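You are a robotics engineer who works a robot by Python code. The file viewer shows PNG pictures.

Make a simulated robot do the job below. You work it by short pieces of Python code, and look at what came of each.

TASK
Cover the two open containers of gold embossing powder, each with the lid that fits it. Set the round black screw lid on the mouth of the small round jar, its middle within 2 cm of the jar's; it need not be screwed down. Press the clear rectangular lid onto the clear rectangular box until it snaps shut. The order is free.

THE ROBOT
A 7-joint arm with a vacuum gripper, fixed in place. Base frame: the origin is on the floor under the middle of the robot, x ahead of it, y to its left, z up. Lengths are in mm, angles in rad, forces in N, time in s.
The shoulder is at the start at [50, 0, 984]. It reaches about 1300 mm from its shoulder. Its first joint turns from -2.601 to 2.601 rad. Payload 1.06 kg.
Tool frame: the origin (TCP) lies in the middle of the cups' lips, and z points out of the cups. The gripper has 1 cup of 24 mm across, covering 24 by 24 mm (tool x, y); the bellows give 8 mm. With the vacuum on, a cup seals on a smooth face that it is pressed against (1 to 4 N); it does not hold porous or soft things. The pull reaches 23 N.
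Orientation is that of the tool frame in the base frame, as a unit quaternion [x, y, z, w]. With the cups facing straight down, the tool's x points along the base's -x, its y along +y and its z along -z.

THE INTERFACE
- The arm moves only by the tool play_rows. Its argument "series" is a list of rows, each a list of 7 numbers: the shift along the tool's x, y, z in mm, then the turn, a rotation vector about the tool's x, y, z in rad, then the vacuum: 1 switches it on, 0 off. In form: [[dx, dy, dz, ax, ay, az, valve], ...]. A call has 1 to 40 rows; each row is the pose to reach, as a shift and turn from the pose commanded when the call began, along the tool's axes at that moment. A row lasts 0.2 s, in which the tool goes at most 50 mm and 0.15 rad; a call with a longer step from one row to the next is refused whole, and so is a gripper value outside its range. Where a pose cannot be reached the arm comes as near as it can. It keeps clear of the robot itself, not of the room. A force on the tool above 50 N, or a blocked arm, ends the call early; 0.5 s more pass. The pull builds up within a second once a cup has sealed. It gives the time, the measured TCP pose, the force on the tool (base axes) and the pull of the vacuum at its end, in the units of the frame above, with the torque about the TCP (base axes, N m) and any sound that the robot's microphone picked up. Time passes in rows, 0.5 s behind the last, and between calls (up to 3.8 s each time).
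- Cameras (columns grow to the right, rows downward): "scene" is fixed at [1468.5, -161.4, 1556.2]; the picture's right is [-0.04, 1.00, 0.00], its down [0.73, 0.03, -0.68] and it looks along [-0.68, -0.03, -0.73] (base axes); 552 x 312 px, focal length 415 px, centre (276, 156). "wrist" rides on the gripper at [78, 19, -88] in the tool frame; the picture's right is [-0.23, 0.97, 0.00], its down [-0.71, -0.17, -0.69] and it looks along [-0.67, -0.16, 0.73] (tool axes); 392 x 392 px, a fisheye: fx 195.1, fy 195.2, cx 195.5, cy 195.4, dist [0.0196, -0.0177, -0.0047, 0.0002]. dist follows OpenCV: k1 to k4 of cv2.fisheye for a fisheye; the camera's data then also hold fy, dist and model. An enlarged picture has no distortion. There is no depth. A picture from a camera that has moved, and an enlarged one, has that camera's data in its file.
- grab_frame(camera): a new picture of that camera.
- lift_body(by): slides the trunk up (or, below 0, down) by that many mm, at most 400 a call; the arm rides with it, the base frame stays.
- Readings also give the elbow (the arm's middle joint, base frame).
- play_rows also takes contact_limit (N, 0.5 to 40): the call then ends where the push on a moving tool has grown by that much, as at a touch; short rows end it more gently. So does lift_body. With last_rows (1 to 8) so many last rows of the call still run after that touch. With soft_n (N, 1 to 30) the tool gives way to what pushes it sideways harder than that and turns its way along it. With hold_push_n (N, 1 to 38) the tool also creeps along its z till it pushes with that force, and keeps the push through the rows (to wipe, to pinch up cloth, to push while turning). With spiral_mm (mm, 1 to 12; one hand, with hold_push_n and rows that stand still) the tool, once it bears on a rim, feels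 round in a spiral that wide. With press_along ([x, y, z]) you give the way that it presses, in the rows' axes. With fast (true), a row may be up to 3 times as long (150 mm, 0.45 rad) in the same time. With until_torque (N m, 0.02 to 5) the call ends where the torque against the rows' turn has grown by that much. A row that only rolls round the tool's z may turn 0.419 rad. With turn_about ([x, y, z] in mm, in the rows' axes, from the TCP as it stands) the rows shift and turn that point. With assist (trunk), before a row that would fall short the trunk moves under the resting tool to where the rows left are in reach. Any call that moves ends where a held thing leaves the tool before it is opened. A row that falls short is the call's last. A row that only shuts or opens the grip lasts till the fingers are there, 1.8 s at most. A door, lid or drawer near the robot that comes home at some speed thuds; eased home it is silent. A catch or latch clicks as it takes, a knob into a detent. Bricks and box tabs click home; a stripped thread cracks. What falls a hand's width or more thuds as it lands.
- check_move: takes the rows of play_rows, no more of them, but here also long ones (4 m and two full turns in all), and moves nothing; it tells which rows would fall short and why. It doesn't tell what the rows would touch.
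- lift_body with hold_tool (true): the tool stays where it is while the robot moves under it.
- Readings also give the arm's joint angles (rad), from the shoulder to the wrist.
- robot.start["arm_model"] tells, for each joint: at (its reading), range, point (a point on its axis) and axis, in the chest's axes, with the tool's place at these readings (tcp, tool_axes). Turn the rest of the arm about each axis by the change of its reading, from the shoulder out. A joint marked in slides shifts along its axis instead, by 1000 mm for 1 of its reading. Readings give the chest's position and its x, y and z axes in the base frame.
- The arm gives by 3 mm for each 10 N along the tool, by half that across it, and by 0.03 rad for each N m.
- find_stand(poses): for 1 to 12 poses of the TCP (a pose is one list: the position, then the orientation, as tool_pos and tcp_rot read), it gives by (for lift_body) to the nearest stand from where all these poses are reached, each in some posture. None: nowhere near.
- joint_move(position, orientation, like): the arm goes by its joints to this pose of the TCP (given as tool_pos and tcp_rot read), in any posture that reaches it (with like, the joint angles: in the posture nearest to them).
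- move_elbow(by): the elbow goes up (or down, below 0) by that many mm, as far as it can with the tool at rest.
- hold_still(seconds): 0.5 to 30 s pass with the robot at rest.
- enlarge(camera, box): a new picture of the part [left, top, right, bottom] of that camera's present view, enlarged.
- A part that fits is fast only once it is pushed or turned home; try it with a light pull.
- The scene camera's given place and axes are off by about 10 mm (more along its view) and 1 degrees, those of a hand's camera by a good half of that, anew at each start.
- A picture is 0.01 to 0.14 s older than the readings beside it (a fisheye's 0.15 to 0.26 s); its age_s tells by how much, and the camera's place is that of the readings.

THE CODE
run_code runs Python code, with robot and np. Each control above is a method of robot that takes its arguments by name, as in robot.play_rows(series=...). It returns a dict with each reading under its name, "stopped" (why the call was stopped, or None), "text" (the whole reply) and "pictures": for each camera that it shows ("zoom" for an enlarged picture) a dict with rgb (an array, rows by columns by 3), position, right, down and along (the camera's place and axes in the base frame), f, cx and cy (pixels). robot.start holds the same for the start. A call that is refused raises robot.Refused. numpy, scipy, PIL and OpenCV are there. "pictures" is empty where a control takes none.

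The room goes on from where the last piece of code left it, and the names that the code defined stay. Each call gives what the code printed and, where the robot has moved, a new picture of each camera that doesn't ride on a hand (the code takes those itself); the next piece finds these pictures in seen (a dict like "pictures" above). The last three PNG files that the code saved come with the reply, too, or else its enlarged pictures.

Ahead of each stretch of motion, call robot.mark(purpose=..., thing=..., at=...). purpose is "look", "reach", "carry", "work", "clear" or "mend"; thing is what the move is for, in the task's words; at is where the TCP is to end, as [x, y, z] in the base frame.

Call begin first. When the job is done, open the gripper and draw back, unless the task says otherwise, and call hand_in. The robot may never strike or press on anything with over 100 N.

Request:
begin()

```text
The code runs in /workdir/runs/start0.
clock: 0.0
tool_pos: [706.9, 280.3, 1056.9]
tcp_rot: [0.001, 1.0, 0.0, 0.0]
force: [0.0, -0.1, 0.1]
moment: [-0.01, -0.01, 0.0]
pull: 0.1
joint angles: [-0.403, 1.929, 0.148, 0.134, 0.0, -1.929, 0.403]
elbow: [620.1, 241.6, 1216.1]
trunk travel left (down, up): [-479.0, 231.0]
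chest position: [-0.3, -1.5, 984.0]
chest axes: [[1.0, 0.0002, 0.0], [-0.0002, 1.0, -0.0001], [0.0, 0.0001, 1.0]]
at 0 s; pictures: scene
```

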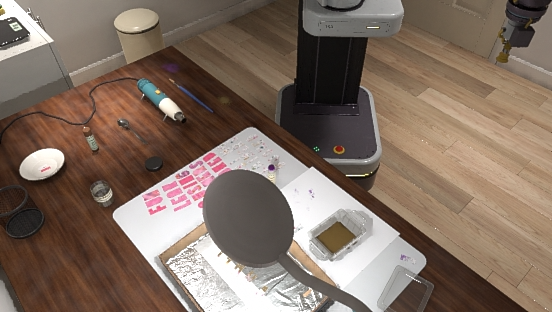

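```python
print(robot.start.keys())
print(robot.start['text'])
print(robot.start['arm_model'])
from PIL import Image
r=robot.grab_frame(camera='scene')
S=r['pictures']['scene']
print({k:v for k,v in S.items() if k!='rgb'})
Image.fromarray(S['rgb']).resize((1656,936),Image.LANCZOS).save('scene.png')
r=robot.grab_frame(camera='wrist')
W0=r['pictures']['wrist']
print({k:v for k,v in W0.items() if k!='rgb'})
Image.fromarray(W0['rgb']).resize((1176,1176),Image.LANCZOS).save('wrist.png')
```

```text
dict_keys(['stopped', 'text', 'clock', 'tool_pos', 'tcp_rot', 'force', 'moment', 'pull', 'joint angles', 'elbow', 'trunk travel left (down, up)', 'chest position', 'chest axes', 'pictures', 'arm_model'])
clock: 0.0
tool_pos: [706.9, 280.3, 1056.9]
tcp_rot: [0.001, 1.0, 0.0, 0.0]
force: [0.0, -0.1, 0.1]
moment: [-0.01, -0.01, 0.0]
pull: 0.1
joint angles: [-0.403, 1.929, 0.148, 0.134, 0.0, -1.929, 0.403]
elbow: [620.1, 241.6, 1216.1]
trunk travel left (down, up): [-479.0, 231.0]
chest position: [-0.3, -1.5, 984.0]
chest axes: [[1.0, 0.0002, 0.0], [-0.0002, 1.0, -0.0001], [0.0, 0.0001, 1.0]]
{'at': [-0.40335, 1.92824, 0.14748, 0.13509, 0.0, -1.92824, 0.40317], 'range': [[-2.56563, 2.56563], [0.66323, 2.40855], [0.0, 0.31416], [0.0, 0.31416], [-2.86234, 2.86234], [-2.00713, 2.00713], [-3.00197, 3.00197]], 'point': [[50.0, -0.1, -129.9], [50.0, -0.1, 0.1], [487.2, 186.5, 177.6], [620.9, 243.5, 231.9], [620.9, 243.5, 231.9], [707.0, 280.3, 266.9], [707.0, 280.3, 201.9]], 'axis': [[0.0, 0.0001, -1.0], [0.3925, -0.9197, -0.0001], [0.8616, 0.3677, 0.3499], [0.8616, 0.3677, 0.3499], [0.8616, 0.3677, 0.3499], [0.3925, -0.9197, 0.0], [0.0, 0.0001, -1.0]], 'slides': [False, False, True, True, False, False, False], 'tcp': [707.0, 280.3, 73.9], 'tool_axes': [[-1.0, -0.0002, 0.0], [-0.0002, 1.0,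 0.0001], [0.0, 0.0001, -1.0]]}
{'position': array([1468.5, -161.4, 1556.2]), 'right': array([-0.0391,  0.9992,  0.    ]), 'down': array([ 0.7296,  0.0286, -0.6833]), 'along': array([-0.6828, -0.0267, -0.7302]), 'f': 415.3, 'cx': 276.0, 'cy': 156.0, 'age_s': 0.11}
{'position': array([ 628.9,  298.6, 1146.7]), 'right': array([ 2.352e-01,  9.719e-01, -2.000e-04]), 'down': array([ 0.7075, -0.1711,  0.6857]), 'along': array([ 0.6664, -0.1614, -0.7279]), 'f': 195.1, 'cx': 195.5, 'cy': 195.4, 'fy': 195.2, 'dist': array([ 0.0196, -0.0177, -0.0047,  0.0002]), 'model': 'fisheye', 'age_s': 0.198}
at 0 s; pictures: scene.png, wrist.png
```

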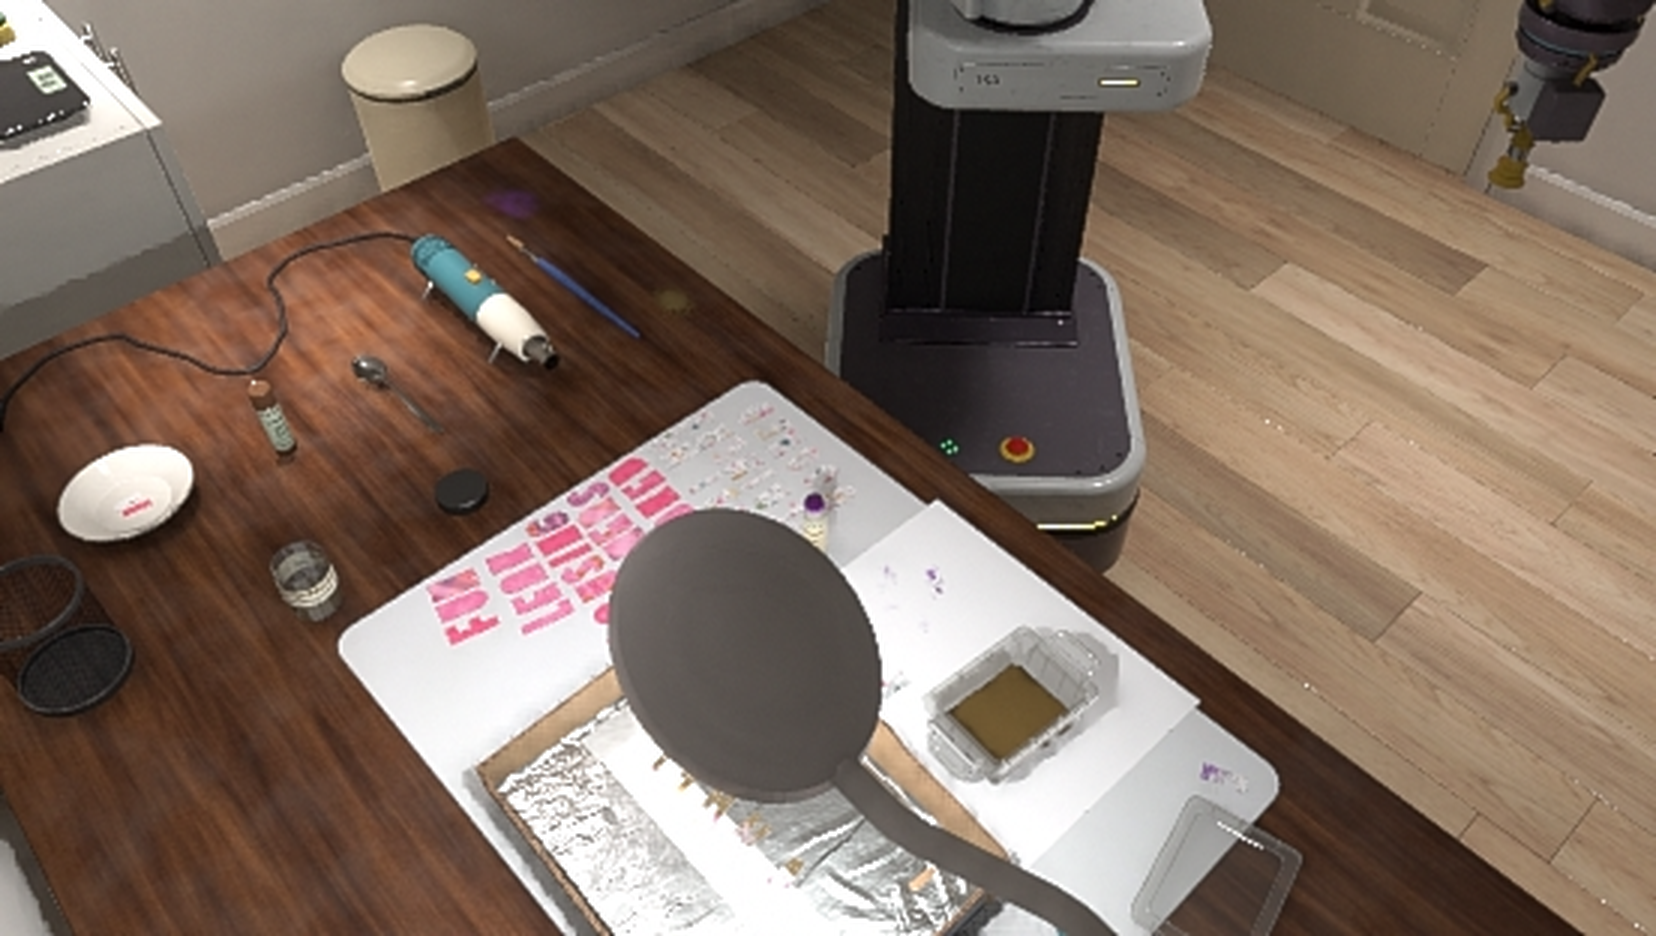

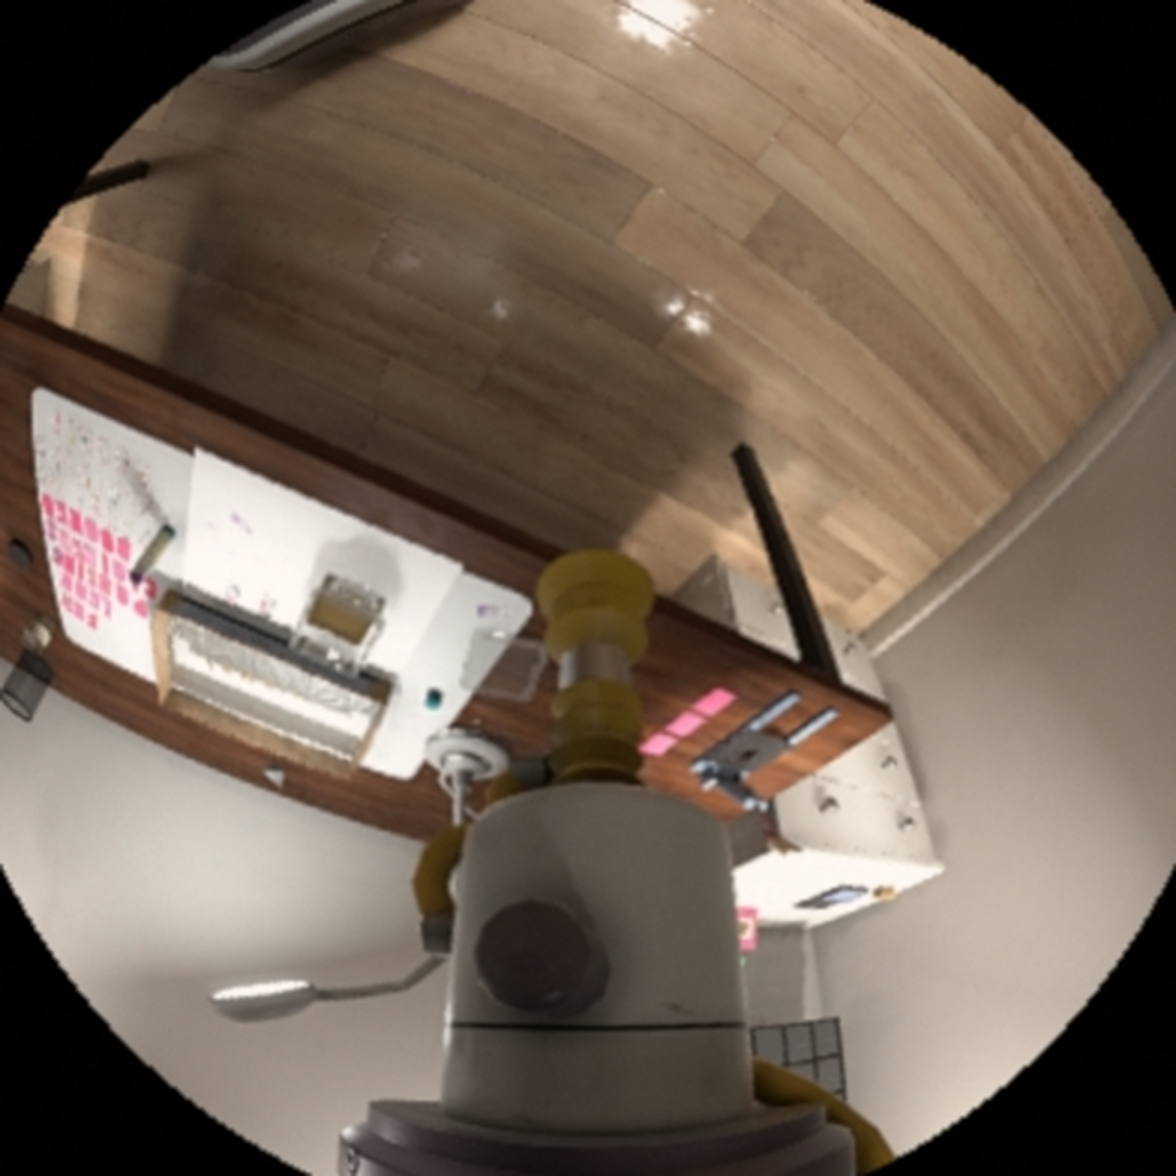

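```python
def zoom(cam,box,name=None):
    r=robot.enlarge(camera=cam,box=box)
    P=r['pictures']['zoom']
    if name: Image.fromarray(P['rgb']).save(name)
    return P
Zbox=zoom('scene',[295,195,385,275],'a.png')
Zlid=zoom('scene',[365,250,445,312],'b.png')
Zjar=zoom('scene',[80,140,175,220],'c.png')
for Z in (Zbox,Zlid,Zjar): print(Z['rgb'].shape,{k:v for k,v in Z.items() if k!='rgb'})
```

```text
(312, 552, 3) {'position': array([1468.5, -161.4, 1556.2]), 'right': array([-0.0391,  0.9992,  0.    ]), 'down': array([ 0.7296,  0.0286, -0.6833]), 'along': array([-0.6828, -0.0267, -0.7302]), 'f': 1619.7, 'cx': 26.4, 'cy': -152.1, 'age_s': 0.11}
(312, 552, 3) {'position': array([1468.5, -161.4, 1556.2]), 'right': array([-0.0391,  0.9992,  0.    ]), 'down': array([ 0.7296,  0.0286, -0.6833]), 'along': array([-0.6828, -0.0267, -0.7302]), 'f': 2089.9, 'cx': -373.2, 'cy': -473.0, 'age_s': 0.11}
(312, 552, 3) {'position': array([1468.5, -161.4, 1556.2]), 'right': array([-0.0391,  0.9992,  0.    ]), 'down': array([ 0.7296,  0.0286, -0.6833]), 'along': array([-0.6828, -0.0267, -0.7302]), 'f': 1619.7, 'cx': 855.1, 'cy': 62.4, 'age_s': 0.11}
at 0 s; pictures: a.png, b.png, c.png
```

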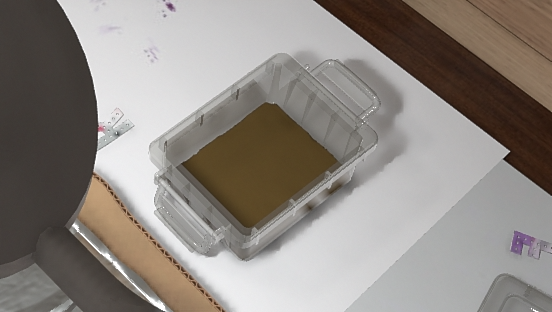

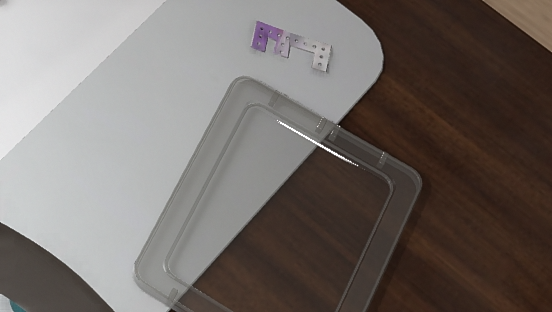

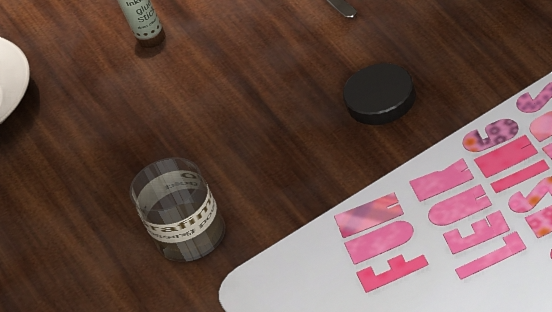

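```python
Wbox=zoom('wrist',[85,175,145,235]); Wlid=zoom('wrist',[135,190,195,250]); Wjar=zoom('wrist',[0,170,60,230])
def show(P,name,s=2):
    im=Image.fromarray(P['rgb']); im.resize((int(im.width*s),int(im.height*s)),Image.BICUBIC).save(name)
show(Wbox,'a.png',2.5);show(Wlid,'b.png',2.5);show(Wjar,'c.png',2.5)
for Z in (Wbox,Wlid,Wjar): print(Z['rgb'].shape,{k:v for k,v in Z.items() if k!='rgb'})
```

```text
(392, 392, 3) {'position': array([ 628.9,  298.6, 1146.7]), 'right': array([ 2.352e-01,  9.719e-01, -2.000e-04]), 'down': array([ 0.7075, -0.1711,  0.6857]), 'along': array([ 0.6664, -0.1614, -0.7279]), 'f': 1037.1, 'cx': 666.3, 'cy': 137.4, 'age_s': 0.198}
(392, 392, 3) {'position': array([ 628.9,  298.6, 1146.7]), 'right': array([ 2.352e-01,  9.719e-01, -2.000e-04]), 'down': array([ 0.7075, -0.1711,  0.6857]), 'along': array([ 0.6664, -0.1614, -0.7279]), 'f': 1203.6, 'cx': 395.1, 'cy': 34.9, 'age_s': 0.198}
(392, 392, 3) {'position': array([ 628.9,  298.6, 1146.7]), 'right': array([ 2.352e-01,  9.719e-01, -2.000e-04]), 'down': array([ 0.7075, -0.1711,  0.6857]), 'along': array([ 0.6664, -0.1614, -0.7279]), 'f': 501.6, 'cx': 807.0, 'cy': 176.3, 'age_s': 0.198}
at 0 s; pictures: a.png, b.png, c.png
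```

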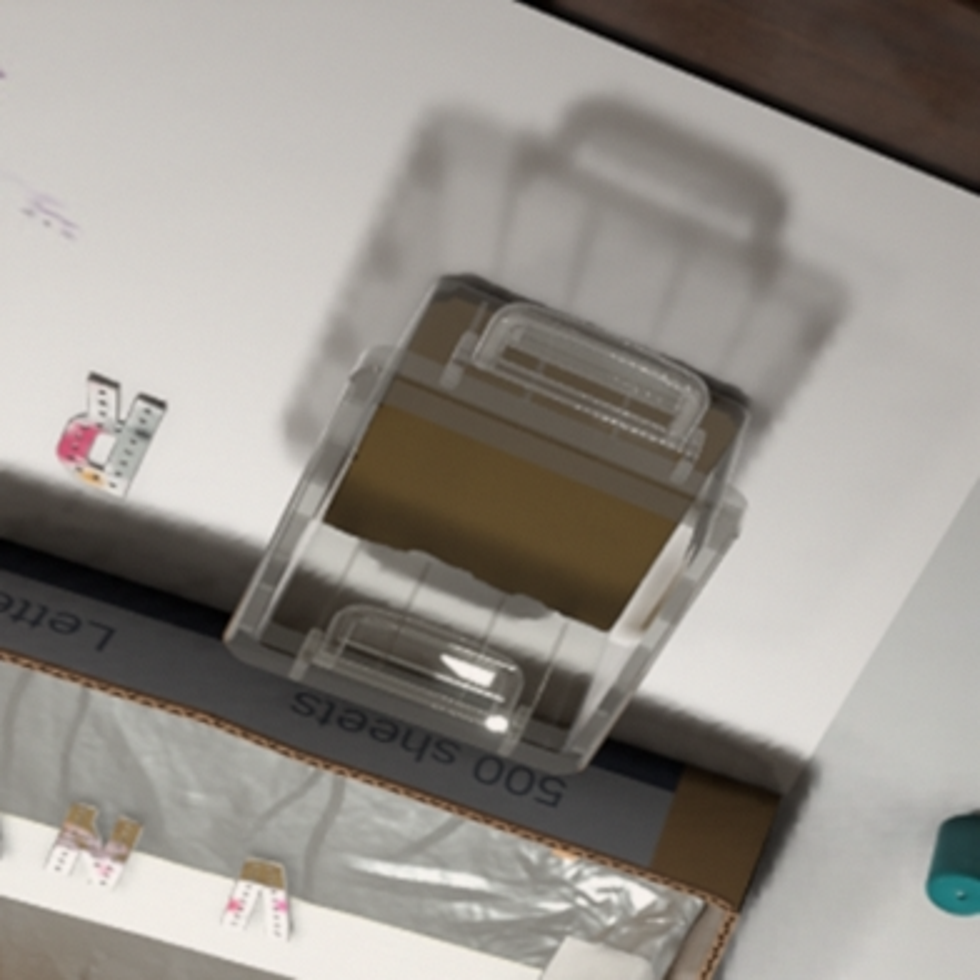

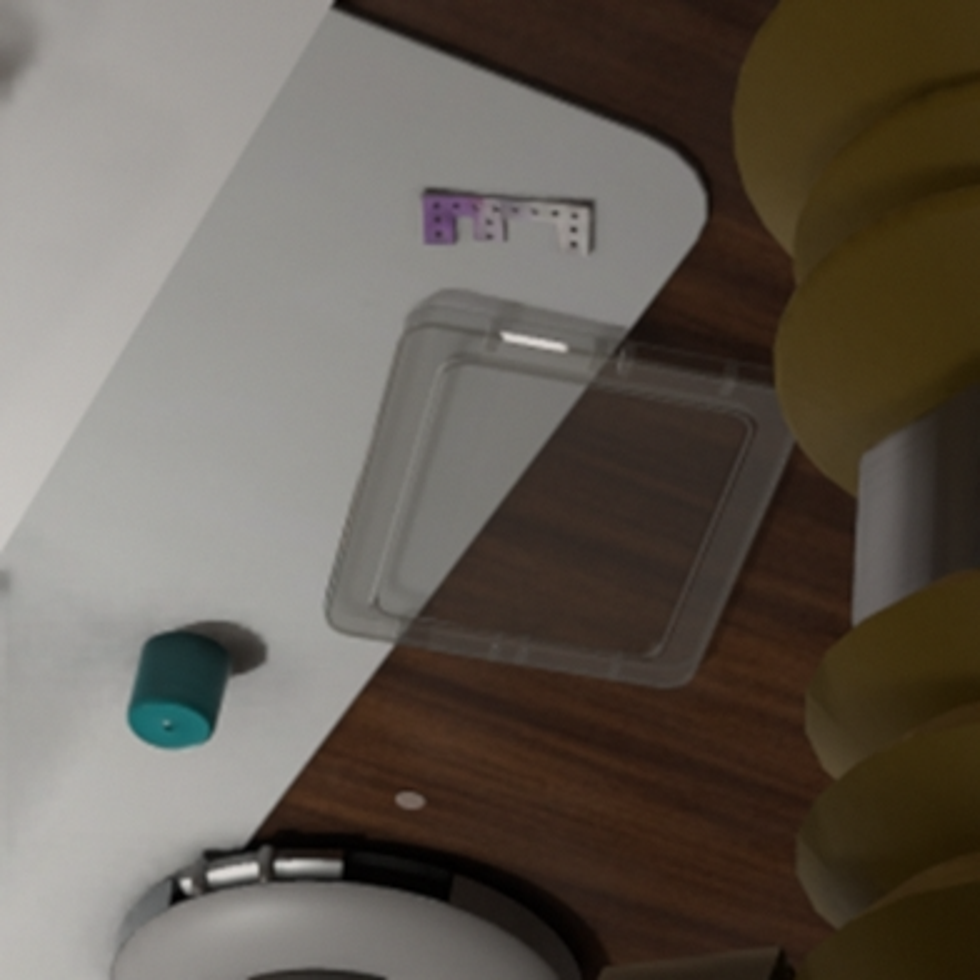

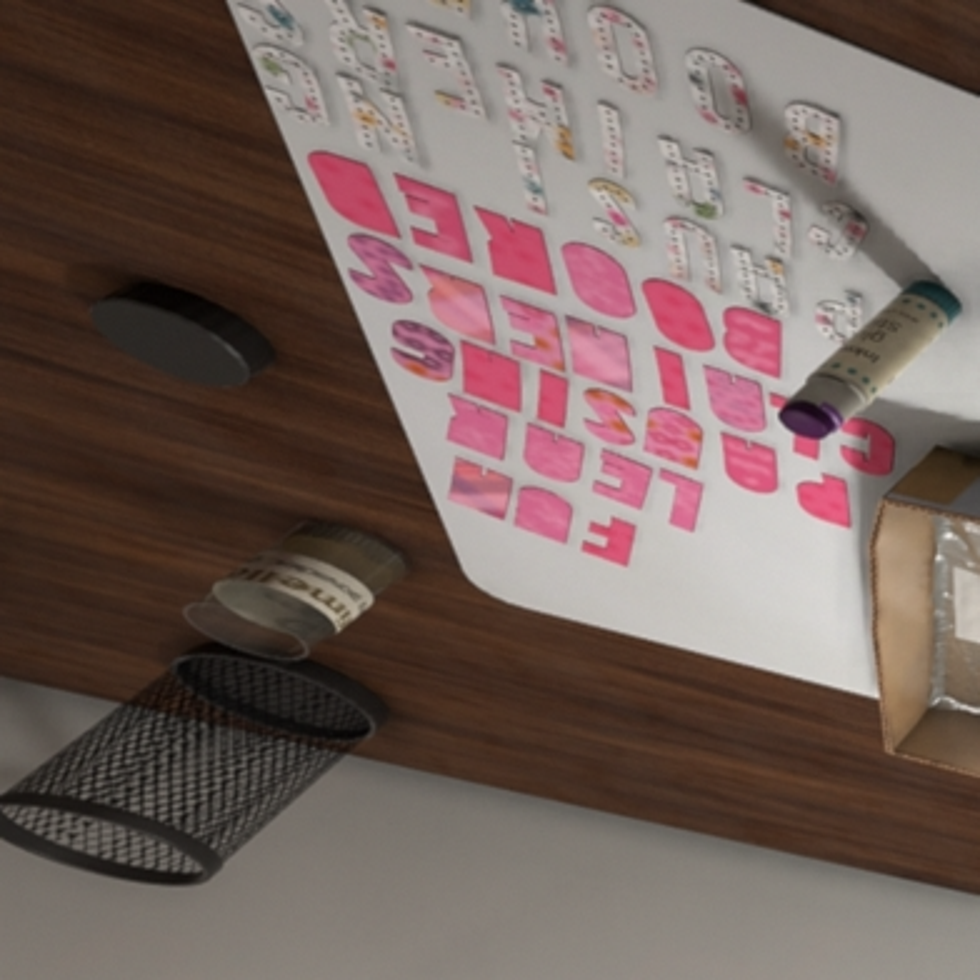

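```python
import cv2
def ray(P,u,v):
    if P.get('model')=='fisheye':
        K=np.array([[P['f'],0,P['cx']],[0,P['fy'],P['cy']],[0,0,1]])
        xd=(u-P['cx'])/P['f'];yd=(v-P['cy'])/P['fy']; td=np.hypot(xd,yd); k=P['dist']; t=td
        for i in range(30):
            t=td/(1+k[0]*t**2+k[1]*t**4+k[2]*t**6+k[3]*t**8)
        d=np.sin(t)*(xd*P['right']+yd*P['down'])/max(td,1e-9)+np.cos(t)*P['along']
    else:
        d=(u-P['cx'])/P['f']*P['right']+(v-P['cy'])/P['f']*P['down']+P['along']
    return np.array(P['position'],float),d/np.linalg.norm(d)
def tri(*rays):
    A=np.zeros((3,3));b=np.zeros(3)
    for o,d in rays:
        M=np.eye(3)-np.outer(d,d);A+=M;b+=M@o
    p=np.linalg.solve(A,b)
    return p,[float(np.linalg.norm(np.cross(p-o,d))) for o,d in rays]
def onz(P,u,v,z):
    o,d=ray(P,u,v);return o+d*(z-o[2])/d[2]
def proj(P,p):
    q=np.array(p,float)-P['position'];x,y,z=q@P['right'],q@P['down'],q@P['along']
    if P.get('model')=='fisheye':
        r=np.hypot(x,y);t=np.arctan2(r,z);k=P['dist'];td=t*(1+k[0]*t**2+k[1]*t**4+k[2]*t**6+k[3]*t**8)
        return np.array([P['cx']+P['f']*td*x/r,P['cy']+P['fy']*td*y/r]).T
    return np.array([P['cx']+P['f']*x/z,P['cy']+P['f']*y/z]).T
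np.set_printoptions(precision=1,suppress=True)
s=2.5
print('E corner',tri(ray(Zlid,256,21),ray(Wlid,425/s,191/s)))
print('E corner2',tri(ray(Zlid,333,45),ray(Wlid,593/s,201/s)))
print('E corner3',tri(ray(Zlid,327,72),ray(Wlid,588/s,254/s)))
print('black lid top',tri(ray(Zjar,378,88),ray(Wjar,170/s,342/s)))
print('jar top',tri(ray(Zjar,168,188),ray(Wjar,247/s,630/s)))
print('F',tri(ray(Zjar,365,293),ray(Wjar,628/s,566/s)))
print('lamp head',tri(ray(S,248,218),ray(W0,265/3,1000/3)))
print('lamp neck',tri(ray(S,850/3,775/3),ray(W0,318/3,995/3)))
Zl=zoom('wrist',[60,290,160,370],'a.png');show(Zl,'a.png',2.5)
Zl2=zoom('wrist',[120,230,180,330],'b.png');show(Zl2,'b.png',2.5)
Zb2=zoom('scene',[305,203,377,263]);show(Zb2,'c.png',3)
```

```text
E corner (array([995.6,  96.9, 745.7]), [3.3847164825872764, 3.3847164825873803])
E corner2 (array([1005.6,  127.6,  745.9]), [2.7608908199820363, 2.7608908199821487])
E corner3 (array([1018.9,  122.3,  746.4]), [2.620544975138869, 2.620544975138885])
black lid top (array([ 760. , -504.8,  753.8]), [5.0152607347743245, 5.015260734774501])
jar top (array([ 878.8, -595. ,  792.7]), [4.161525044396548, 4.161525044396282])
F (array([ 918.3, -475.5,  745.2]), [5.597445780701881, 5.597445780701627])
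lamp head (array([1176.5, -204.2, 1123.6]), [5.456101536632294, 5.4561015366321515])
lamp neck (array([1215.5, -158.9, 1098.9]), [4.550585182290786, 4.550585182290616])
at 0 s; pictures: a.png, b.png, c.png
```

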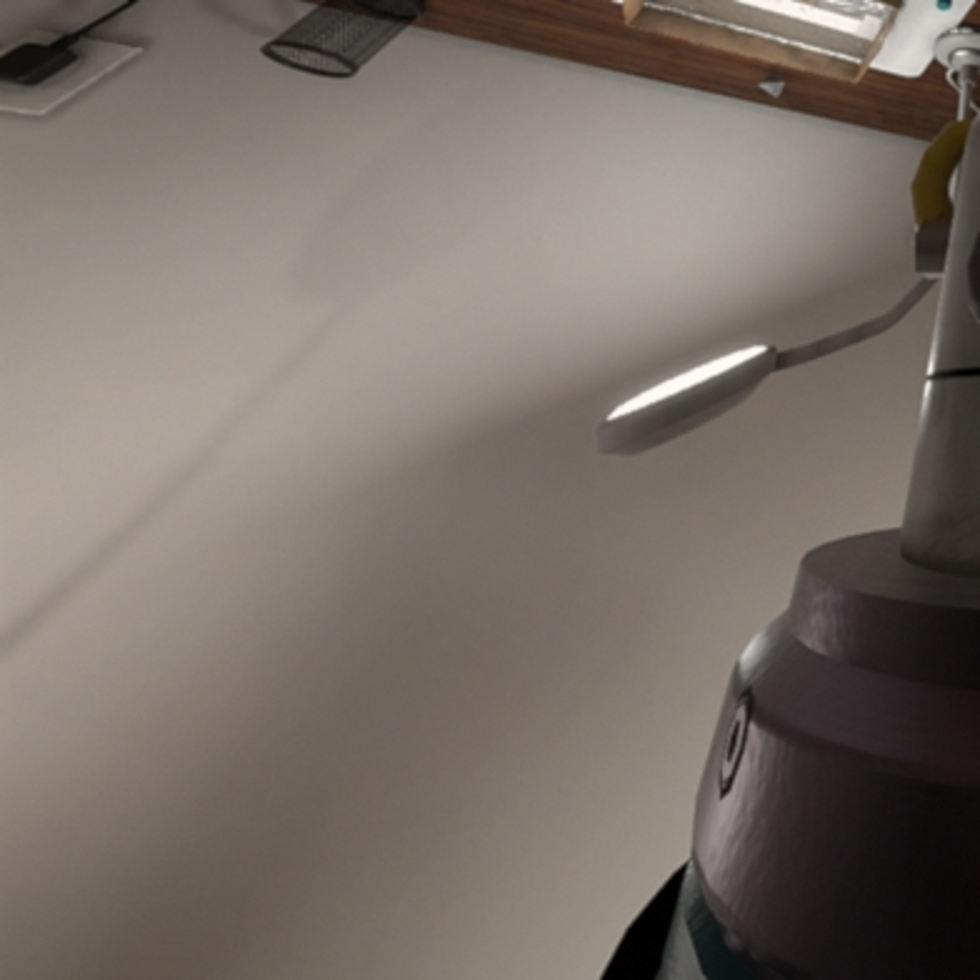

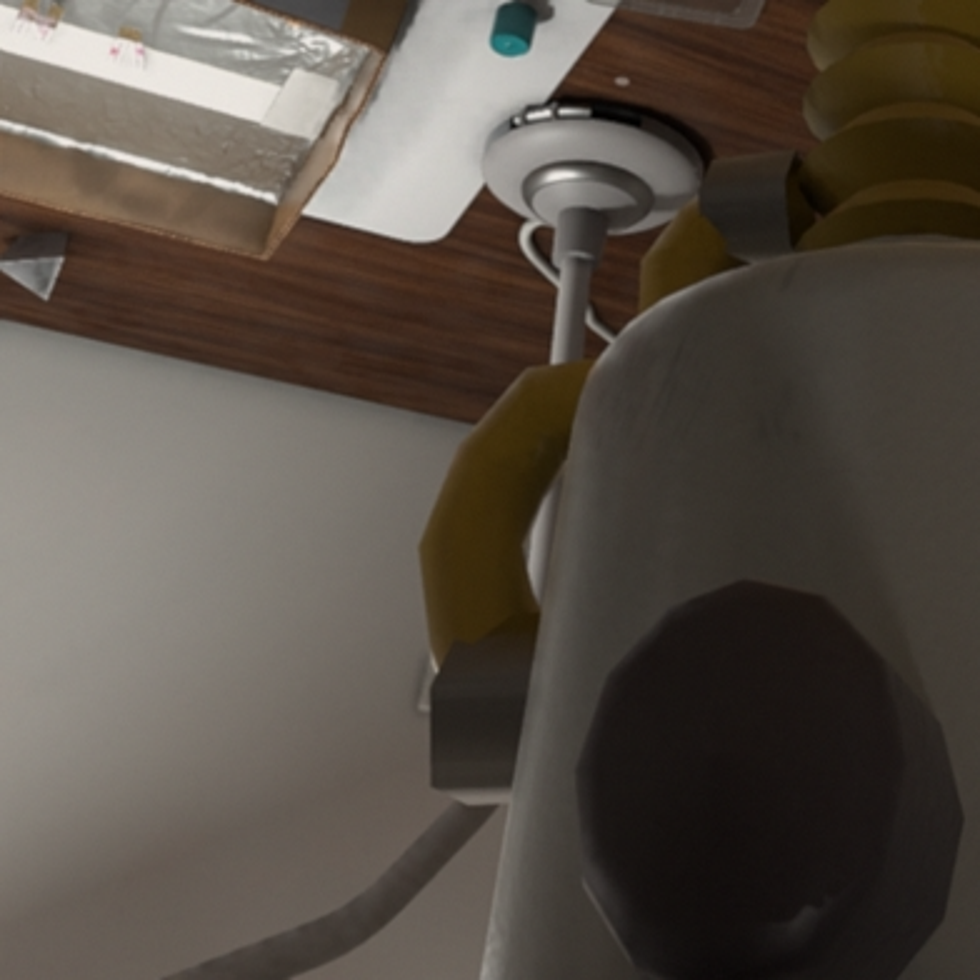

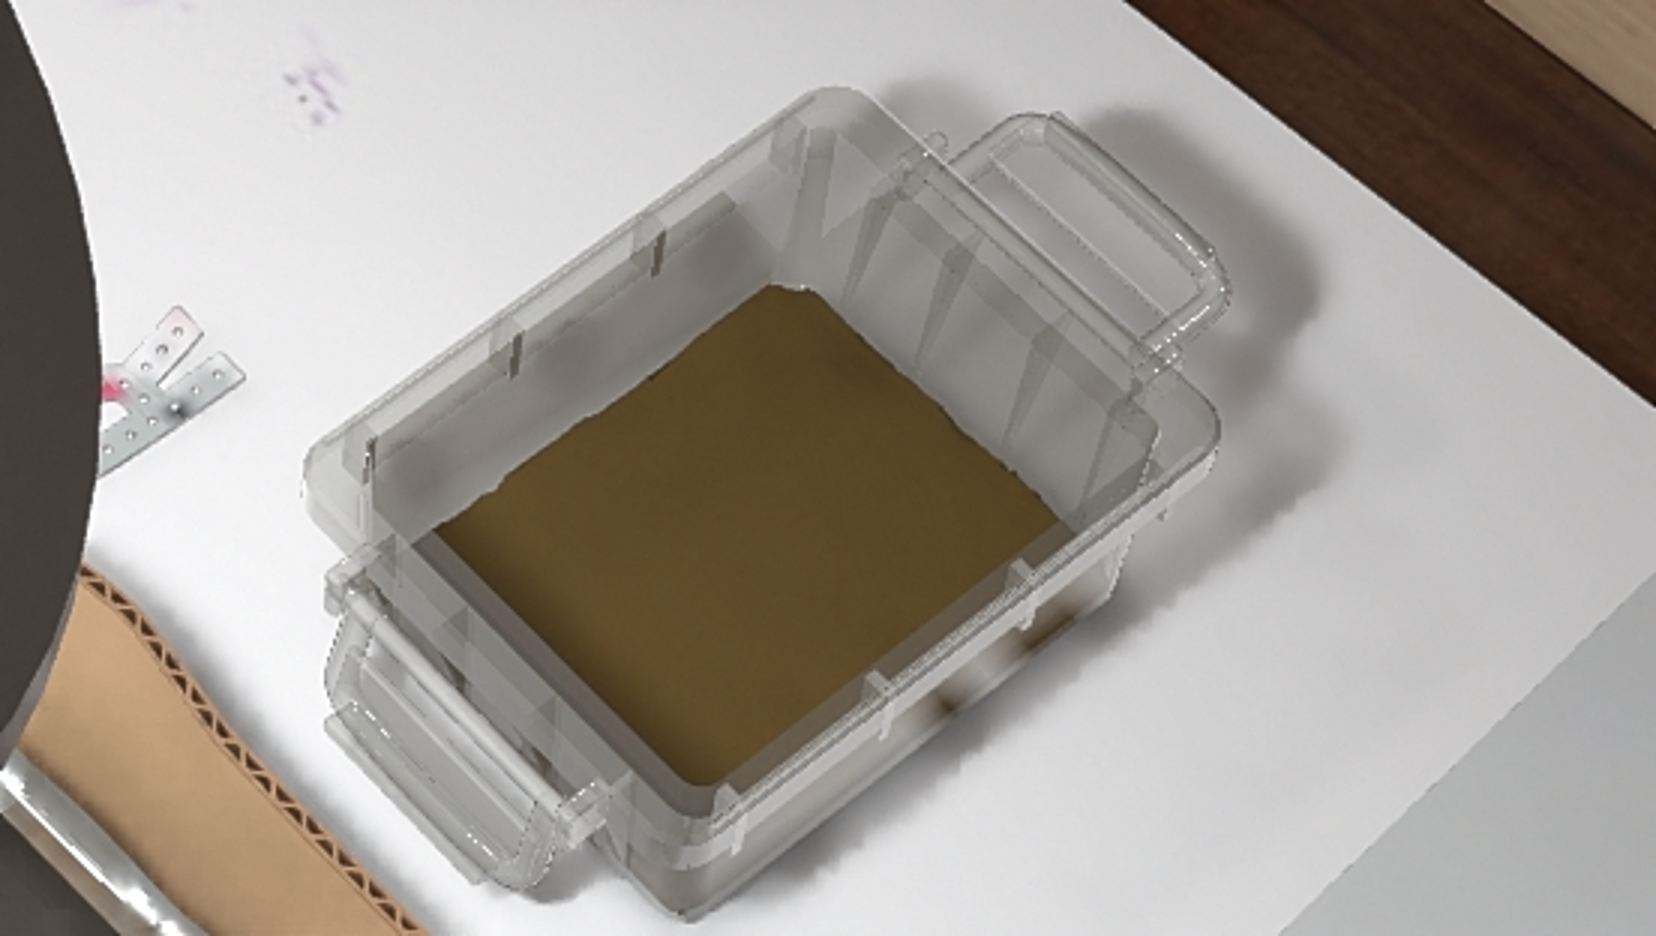

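```python
print('box corners')
for a,b in [((835,90),(365,355)),((1218,425),(742,497)),((690,845),(582,770)),((305,465),(226,650))]:
    print(tri(ray(Zb2,a[0]/3,a[1]/3),ray(Wbox,b[0]/s,b[1]/s)))
print('lid corners')
for a,b in [((240,78),(410,322)),((135,272),(330,625))]:
    print(tri(ray(Zlid,*a),ray(Wlid,b[0]/s,b[1]/s)))
print('lid inner corners')
for a,b in [((250,103),(448,362)),((393,183),(753,413)),((167,272),(374,608))]:
    print(tri(ray(Zlid,*a),ray(Wlid,b[0]/s,b[1]/s)))
print([onz(Wlid,b[0]/s,b[1]/s,752) for b in [(448,362),(753,413),(662,655),(374,608)]])
print('lamp base',onz(Zl2,590/s,180/s,770), onz(Zl2,590/s,105/s,745))
print('teal cap',onz(Wlid,185/s,660/s,745))
print('glue', tri(ray(S,815/3,500/3),ray(Wjar,808/s,420/s)))
print('lamp arm', tri(ray(S,925/3,842/3),ray(Zl,885/s,322/s)))
Za=zoom('scene',[480,0,552,70]);show(Za,'a.png',3)
Zl3=zoom('scene',[372,260,440,312]);show(Zl3,'b.png',3)
Zj2=zoom('scene',[82,172,122,214]);show(Zj2,'c.png',3)
```

```text
box corners
(array([905.6, -31.8, 781.7]), [3.0469123071932165, 3.0469123071931974])
(array([960.3,  19. , 780.4]), [3.7296354029405117, 3.729635402940694])
(array([1031.7,  -58.2,  783.4]), [4.768722406736802, 4.768722406736762])
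(array([ 975. , -109.7,  784.3]), [3.7147697581785843, 3.7147697581787598])
lid corners
(array([1025.4,   83.7,  750.1]), [2.761511054114202, 2.761511054114187])
(array([1112.7,   29.8,  750.1]), [4.264446057551783, 4.264446057551906])
lid inner corners
(array([1037.4,   86.4,  750.6]), [3.397981997587035, 3.3979819975871526])
(array([1069.2,  139.9,  748. ]), [3.200472738018821, 3.2004727380188895])
(array([1111.1,   41.8,  749. ]), [3.0835373901892376, 3.083537390189356])
[array([1037.6,   90.1,  752. ]), array([1066.5,  144.2,  752. ]), array([1139.6,  101.5,  752. ]), array([1108.9,   46.4,  752. ])]
lamp base [1236.5   -9.4  770. ] [1206.7   -1.5  745. ]
teal cap [1125.4   -6.2  745. ]
glue (array([ 818. , -194.7,  818.1]), [4.249509269447647, 4.2495092694477075])
lamp arm (array([1246. , -100.6, 1070.5]), [35.11022714535171, 35.110227145351786])
at 0 s; pictures: a.png, b.png, c.png
```

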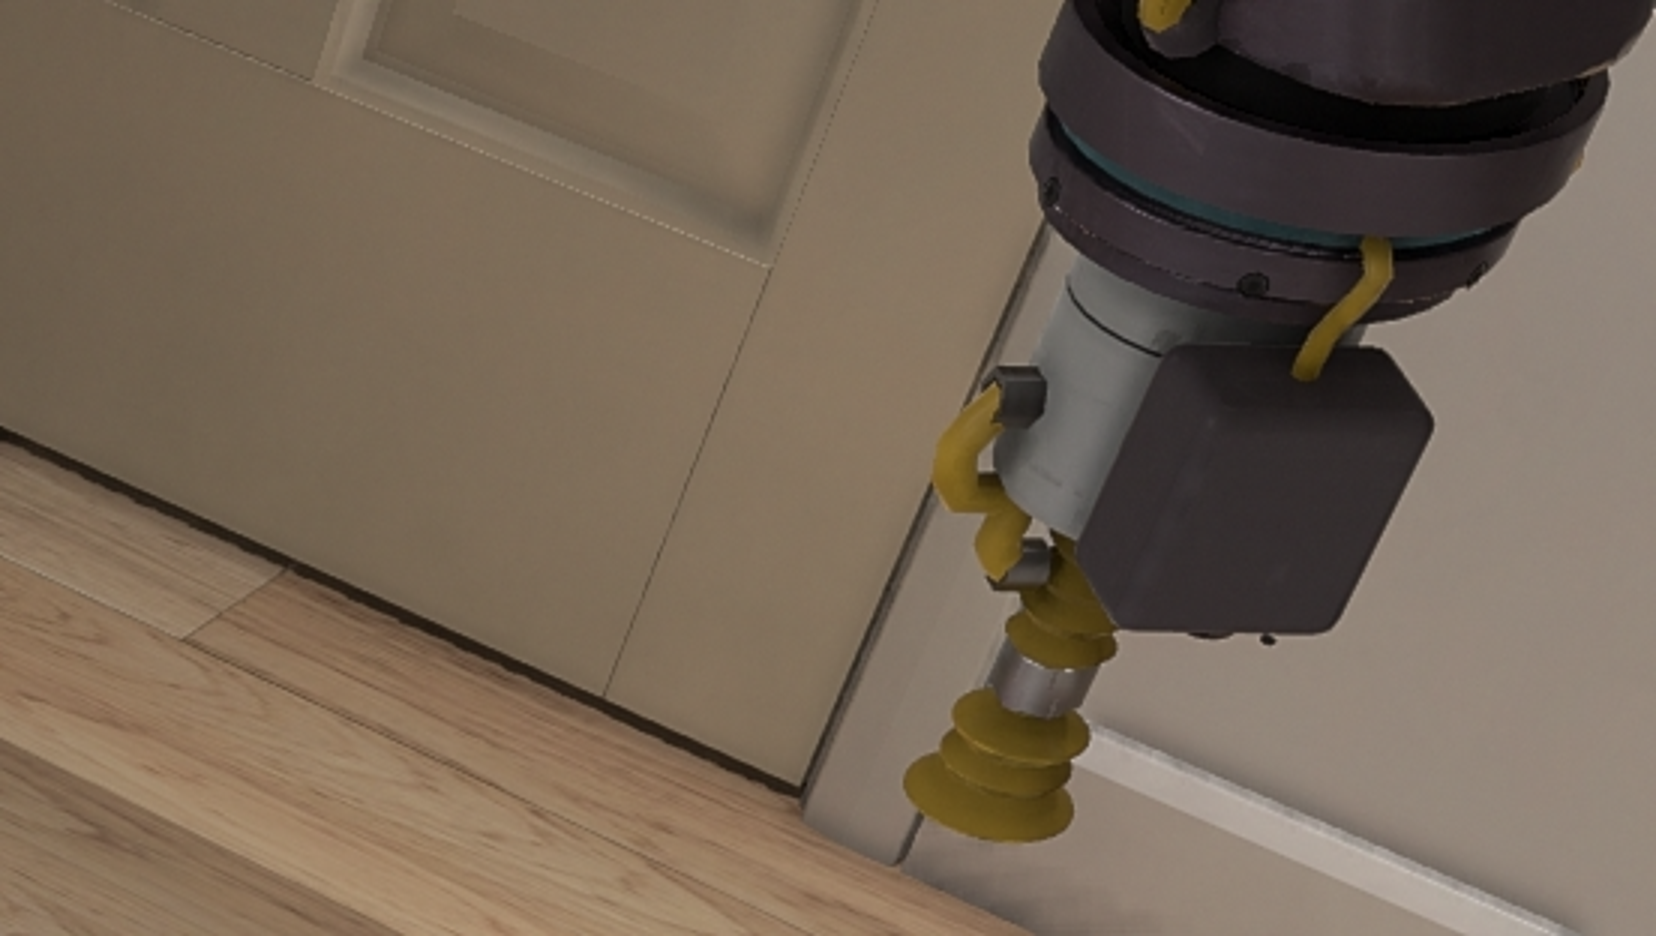

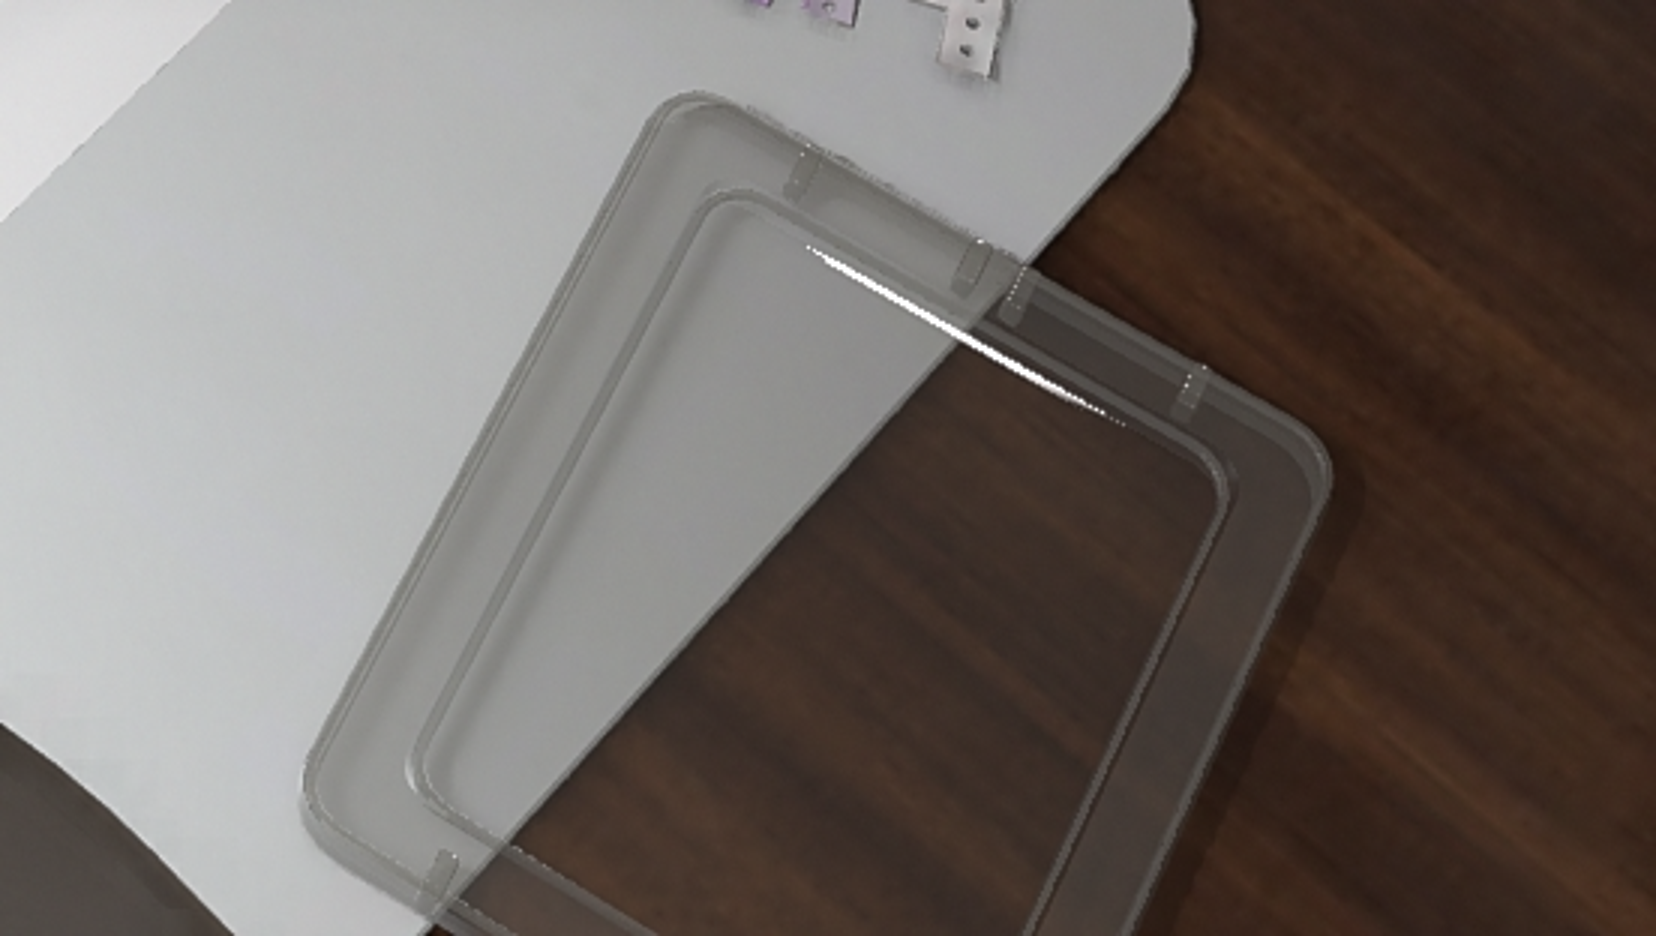

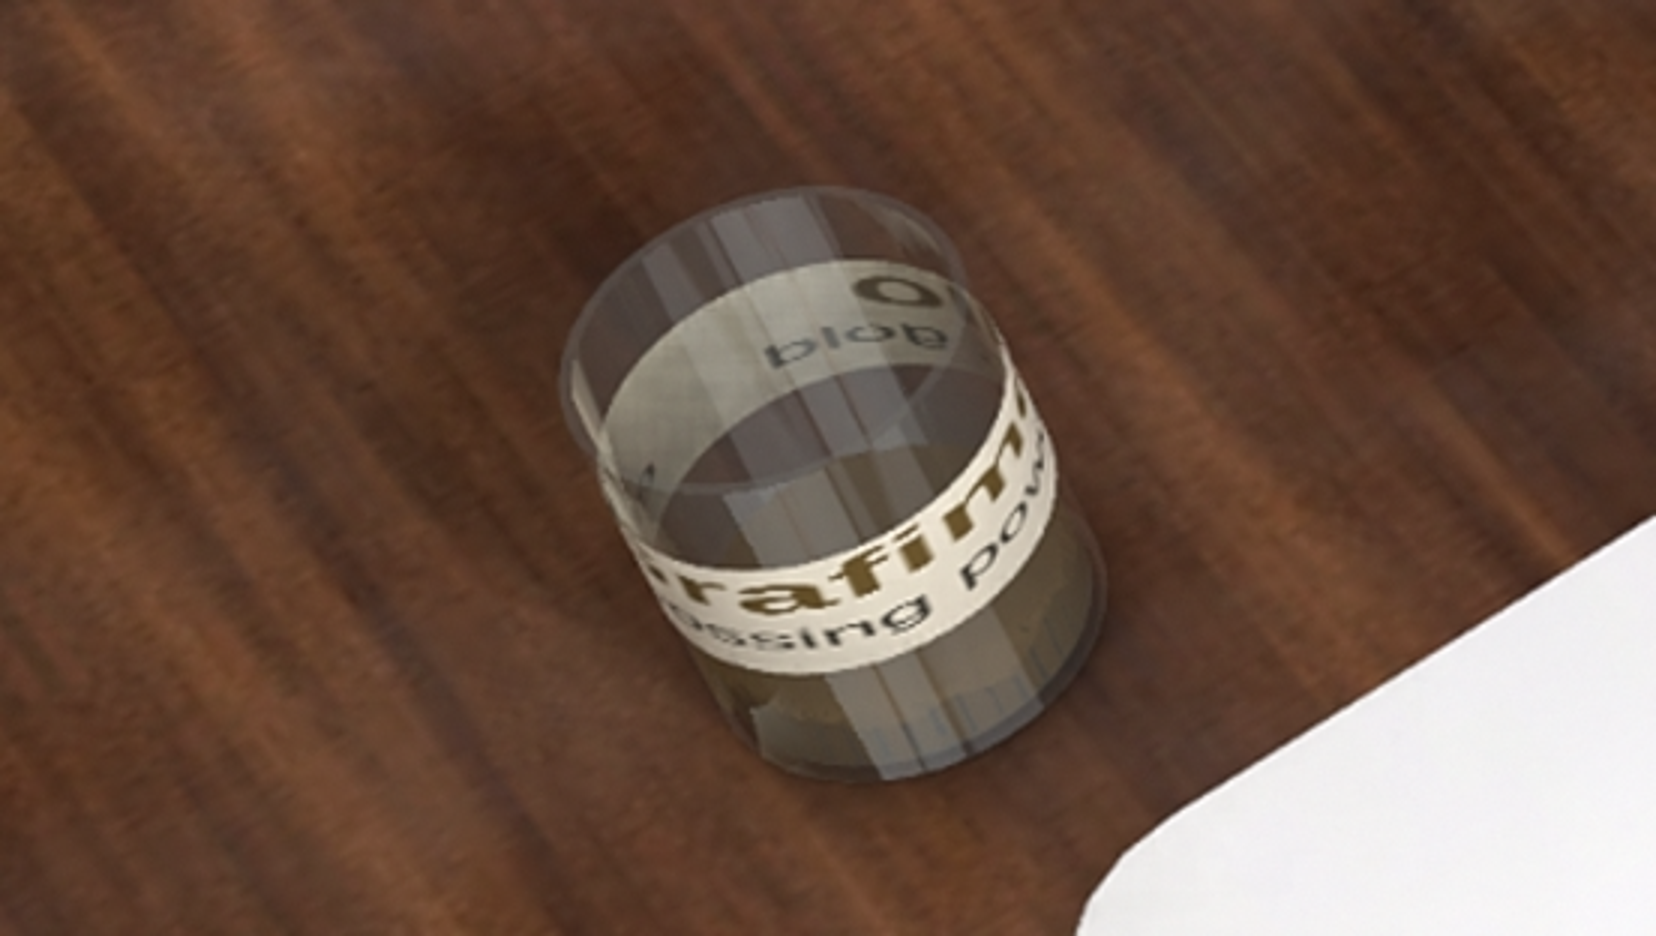

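```python
Wcup=zoom('wrist',[160,175,240,275]);show(Wcup,'a.png',2.5)
im=cv2.resize(Wcup['rgb'],None,fx=2.5,fy=2.5,interpolation=cv2.INTER_CUBIC)
tp=np.array(robot.start['tool_pos'])
print(robot.start['tool_pos'],robot.start['tcp_rot'])
th=np.linspace(0,2*np.pi,100)
c=tp+np.c_[12*np.cos(th),12*np.sin(th),0*th]
for p in proj(Wcup,c): cv2.circle(im,tuple(np.round(p*2.5).astype(int)),1,(255,0,0),-1)
for p in proj(Wcup,tp+np.c_[np.zeros(15),np.zeros(15),np.arange(15)*5]): cv2.circle(im,tuple(np.round(p*2.5).astype(int)),2,(0,255,0),-1)
Image.fromarray(im).save('a.png')
print(proj(Za,tp)*3)
ref_scene=[zoom('scene',[x,y,x+138,y+78]) for x in (0,138,276,414) for y in (0,78,156,234)]
ref_w0=[zoom('wrist',b) for b in ([60,150,130,220],[110,170,190,250],[50,190,130,270],[0,120,70,220])]
Sfoc=zoom('scene',[280,170,450,312]);show(Sfoc,'b.png',3)
show(ref_w0[1],'c.png',2.5)
r=robot.grab_frame(camera='wrist');print(r['text'])
```

```text
[706.9, 280.3, 1056.9] [0.001, 1.0, 0.0, 0.0]
[962.9 801.6]
taken
at 0 s; pictures: a.png, b.png, c.png
```

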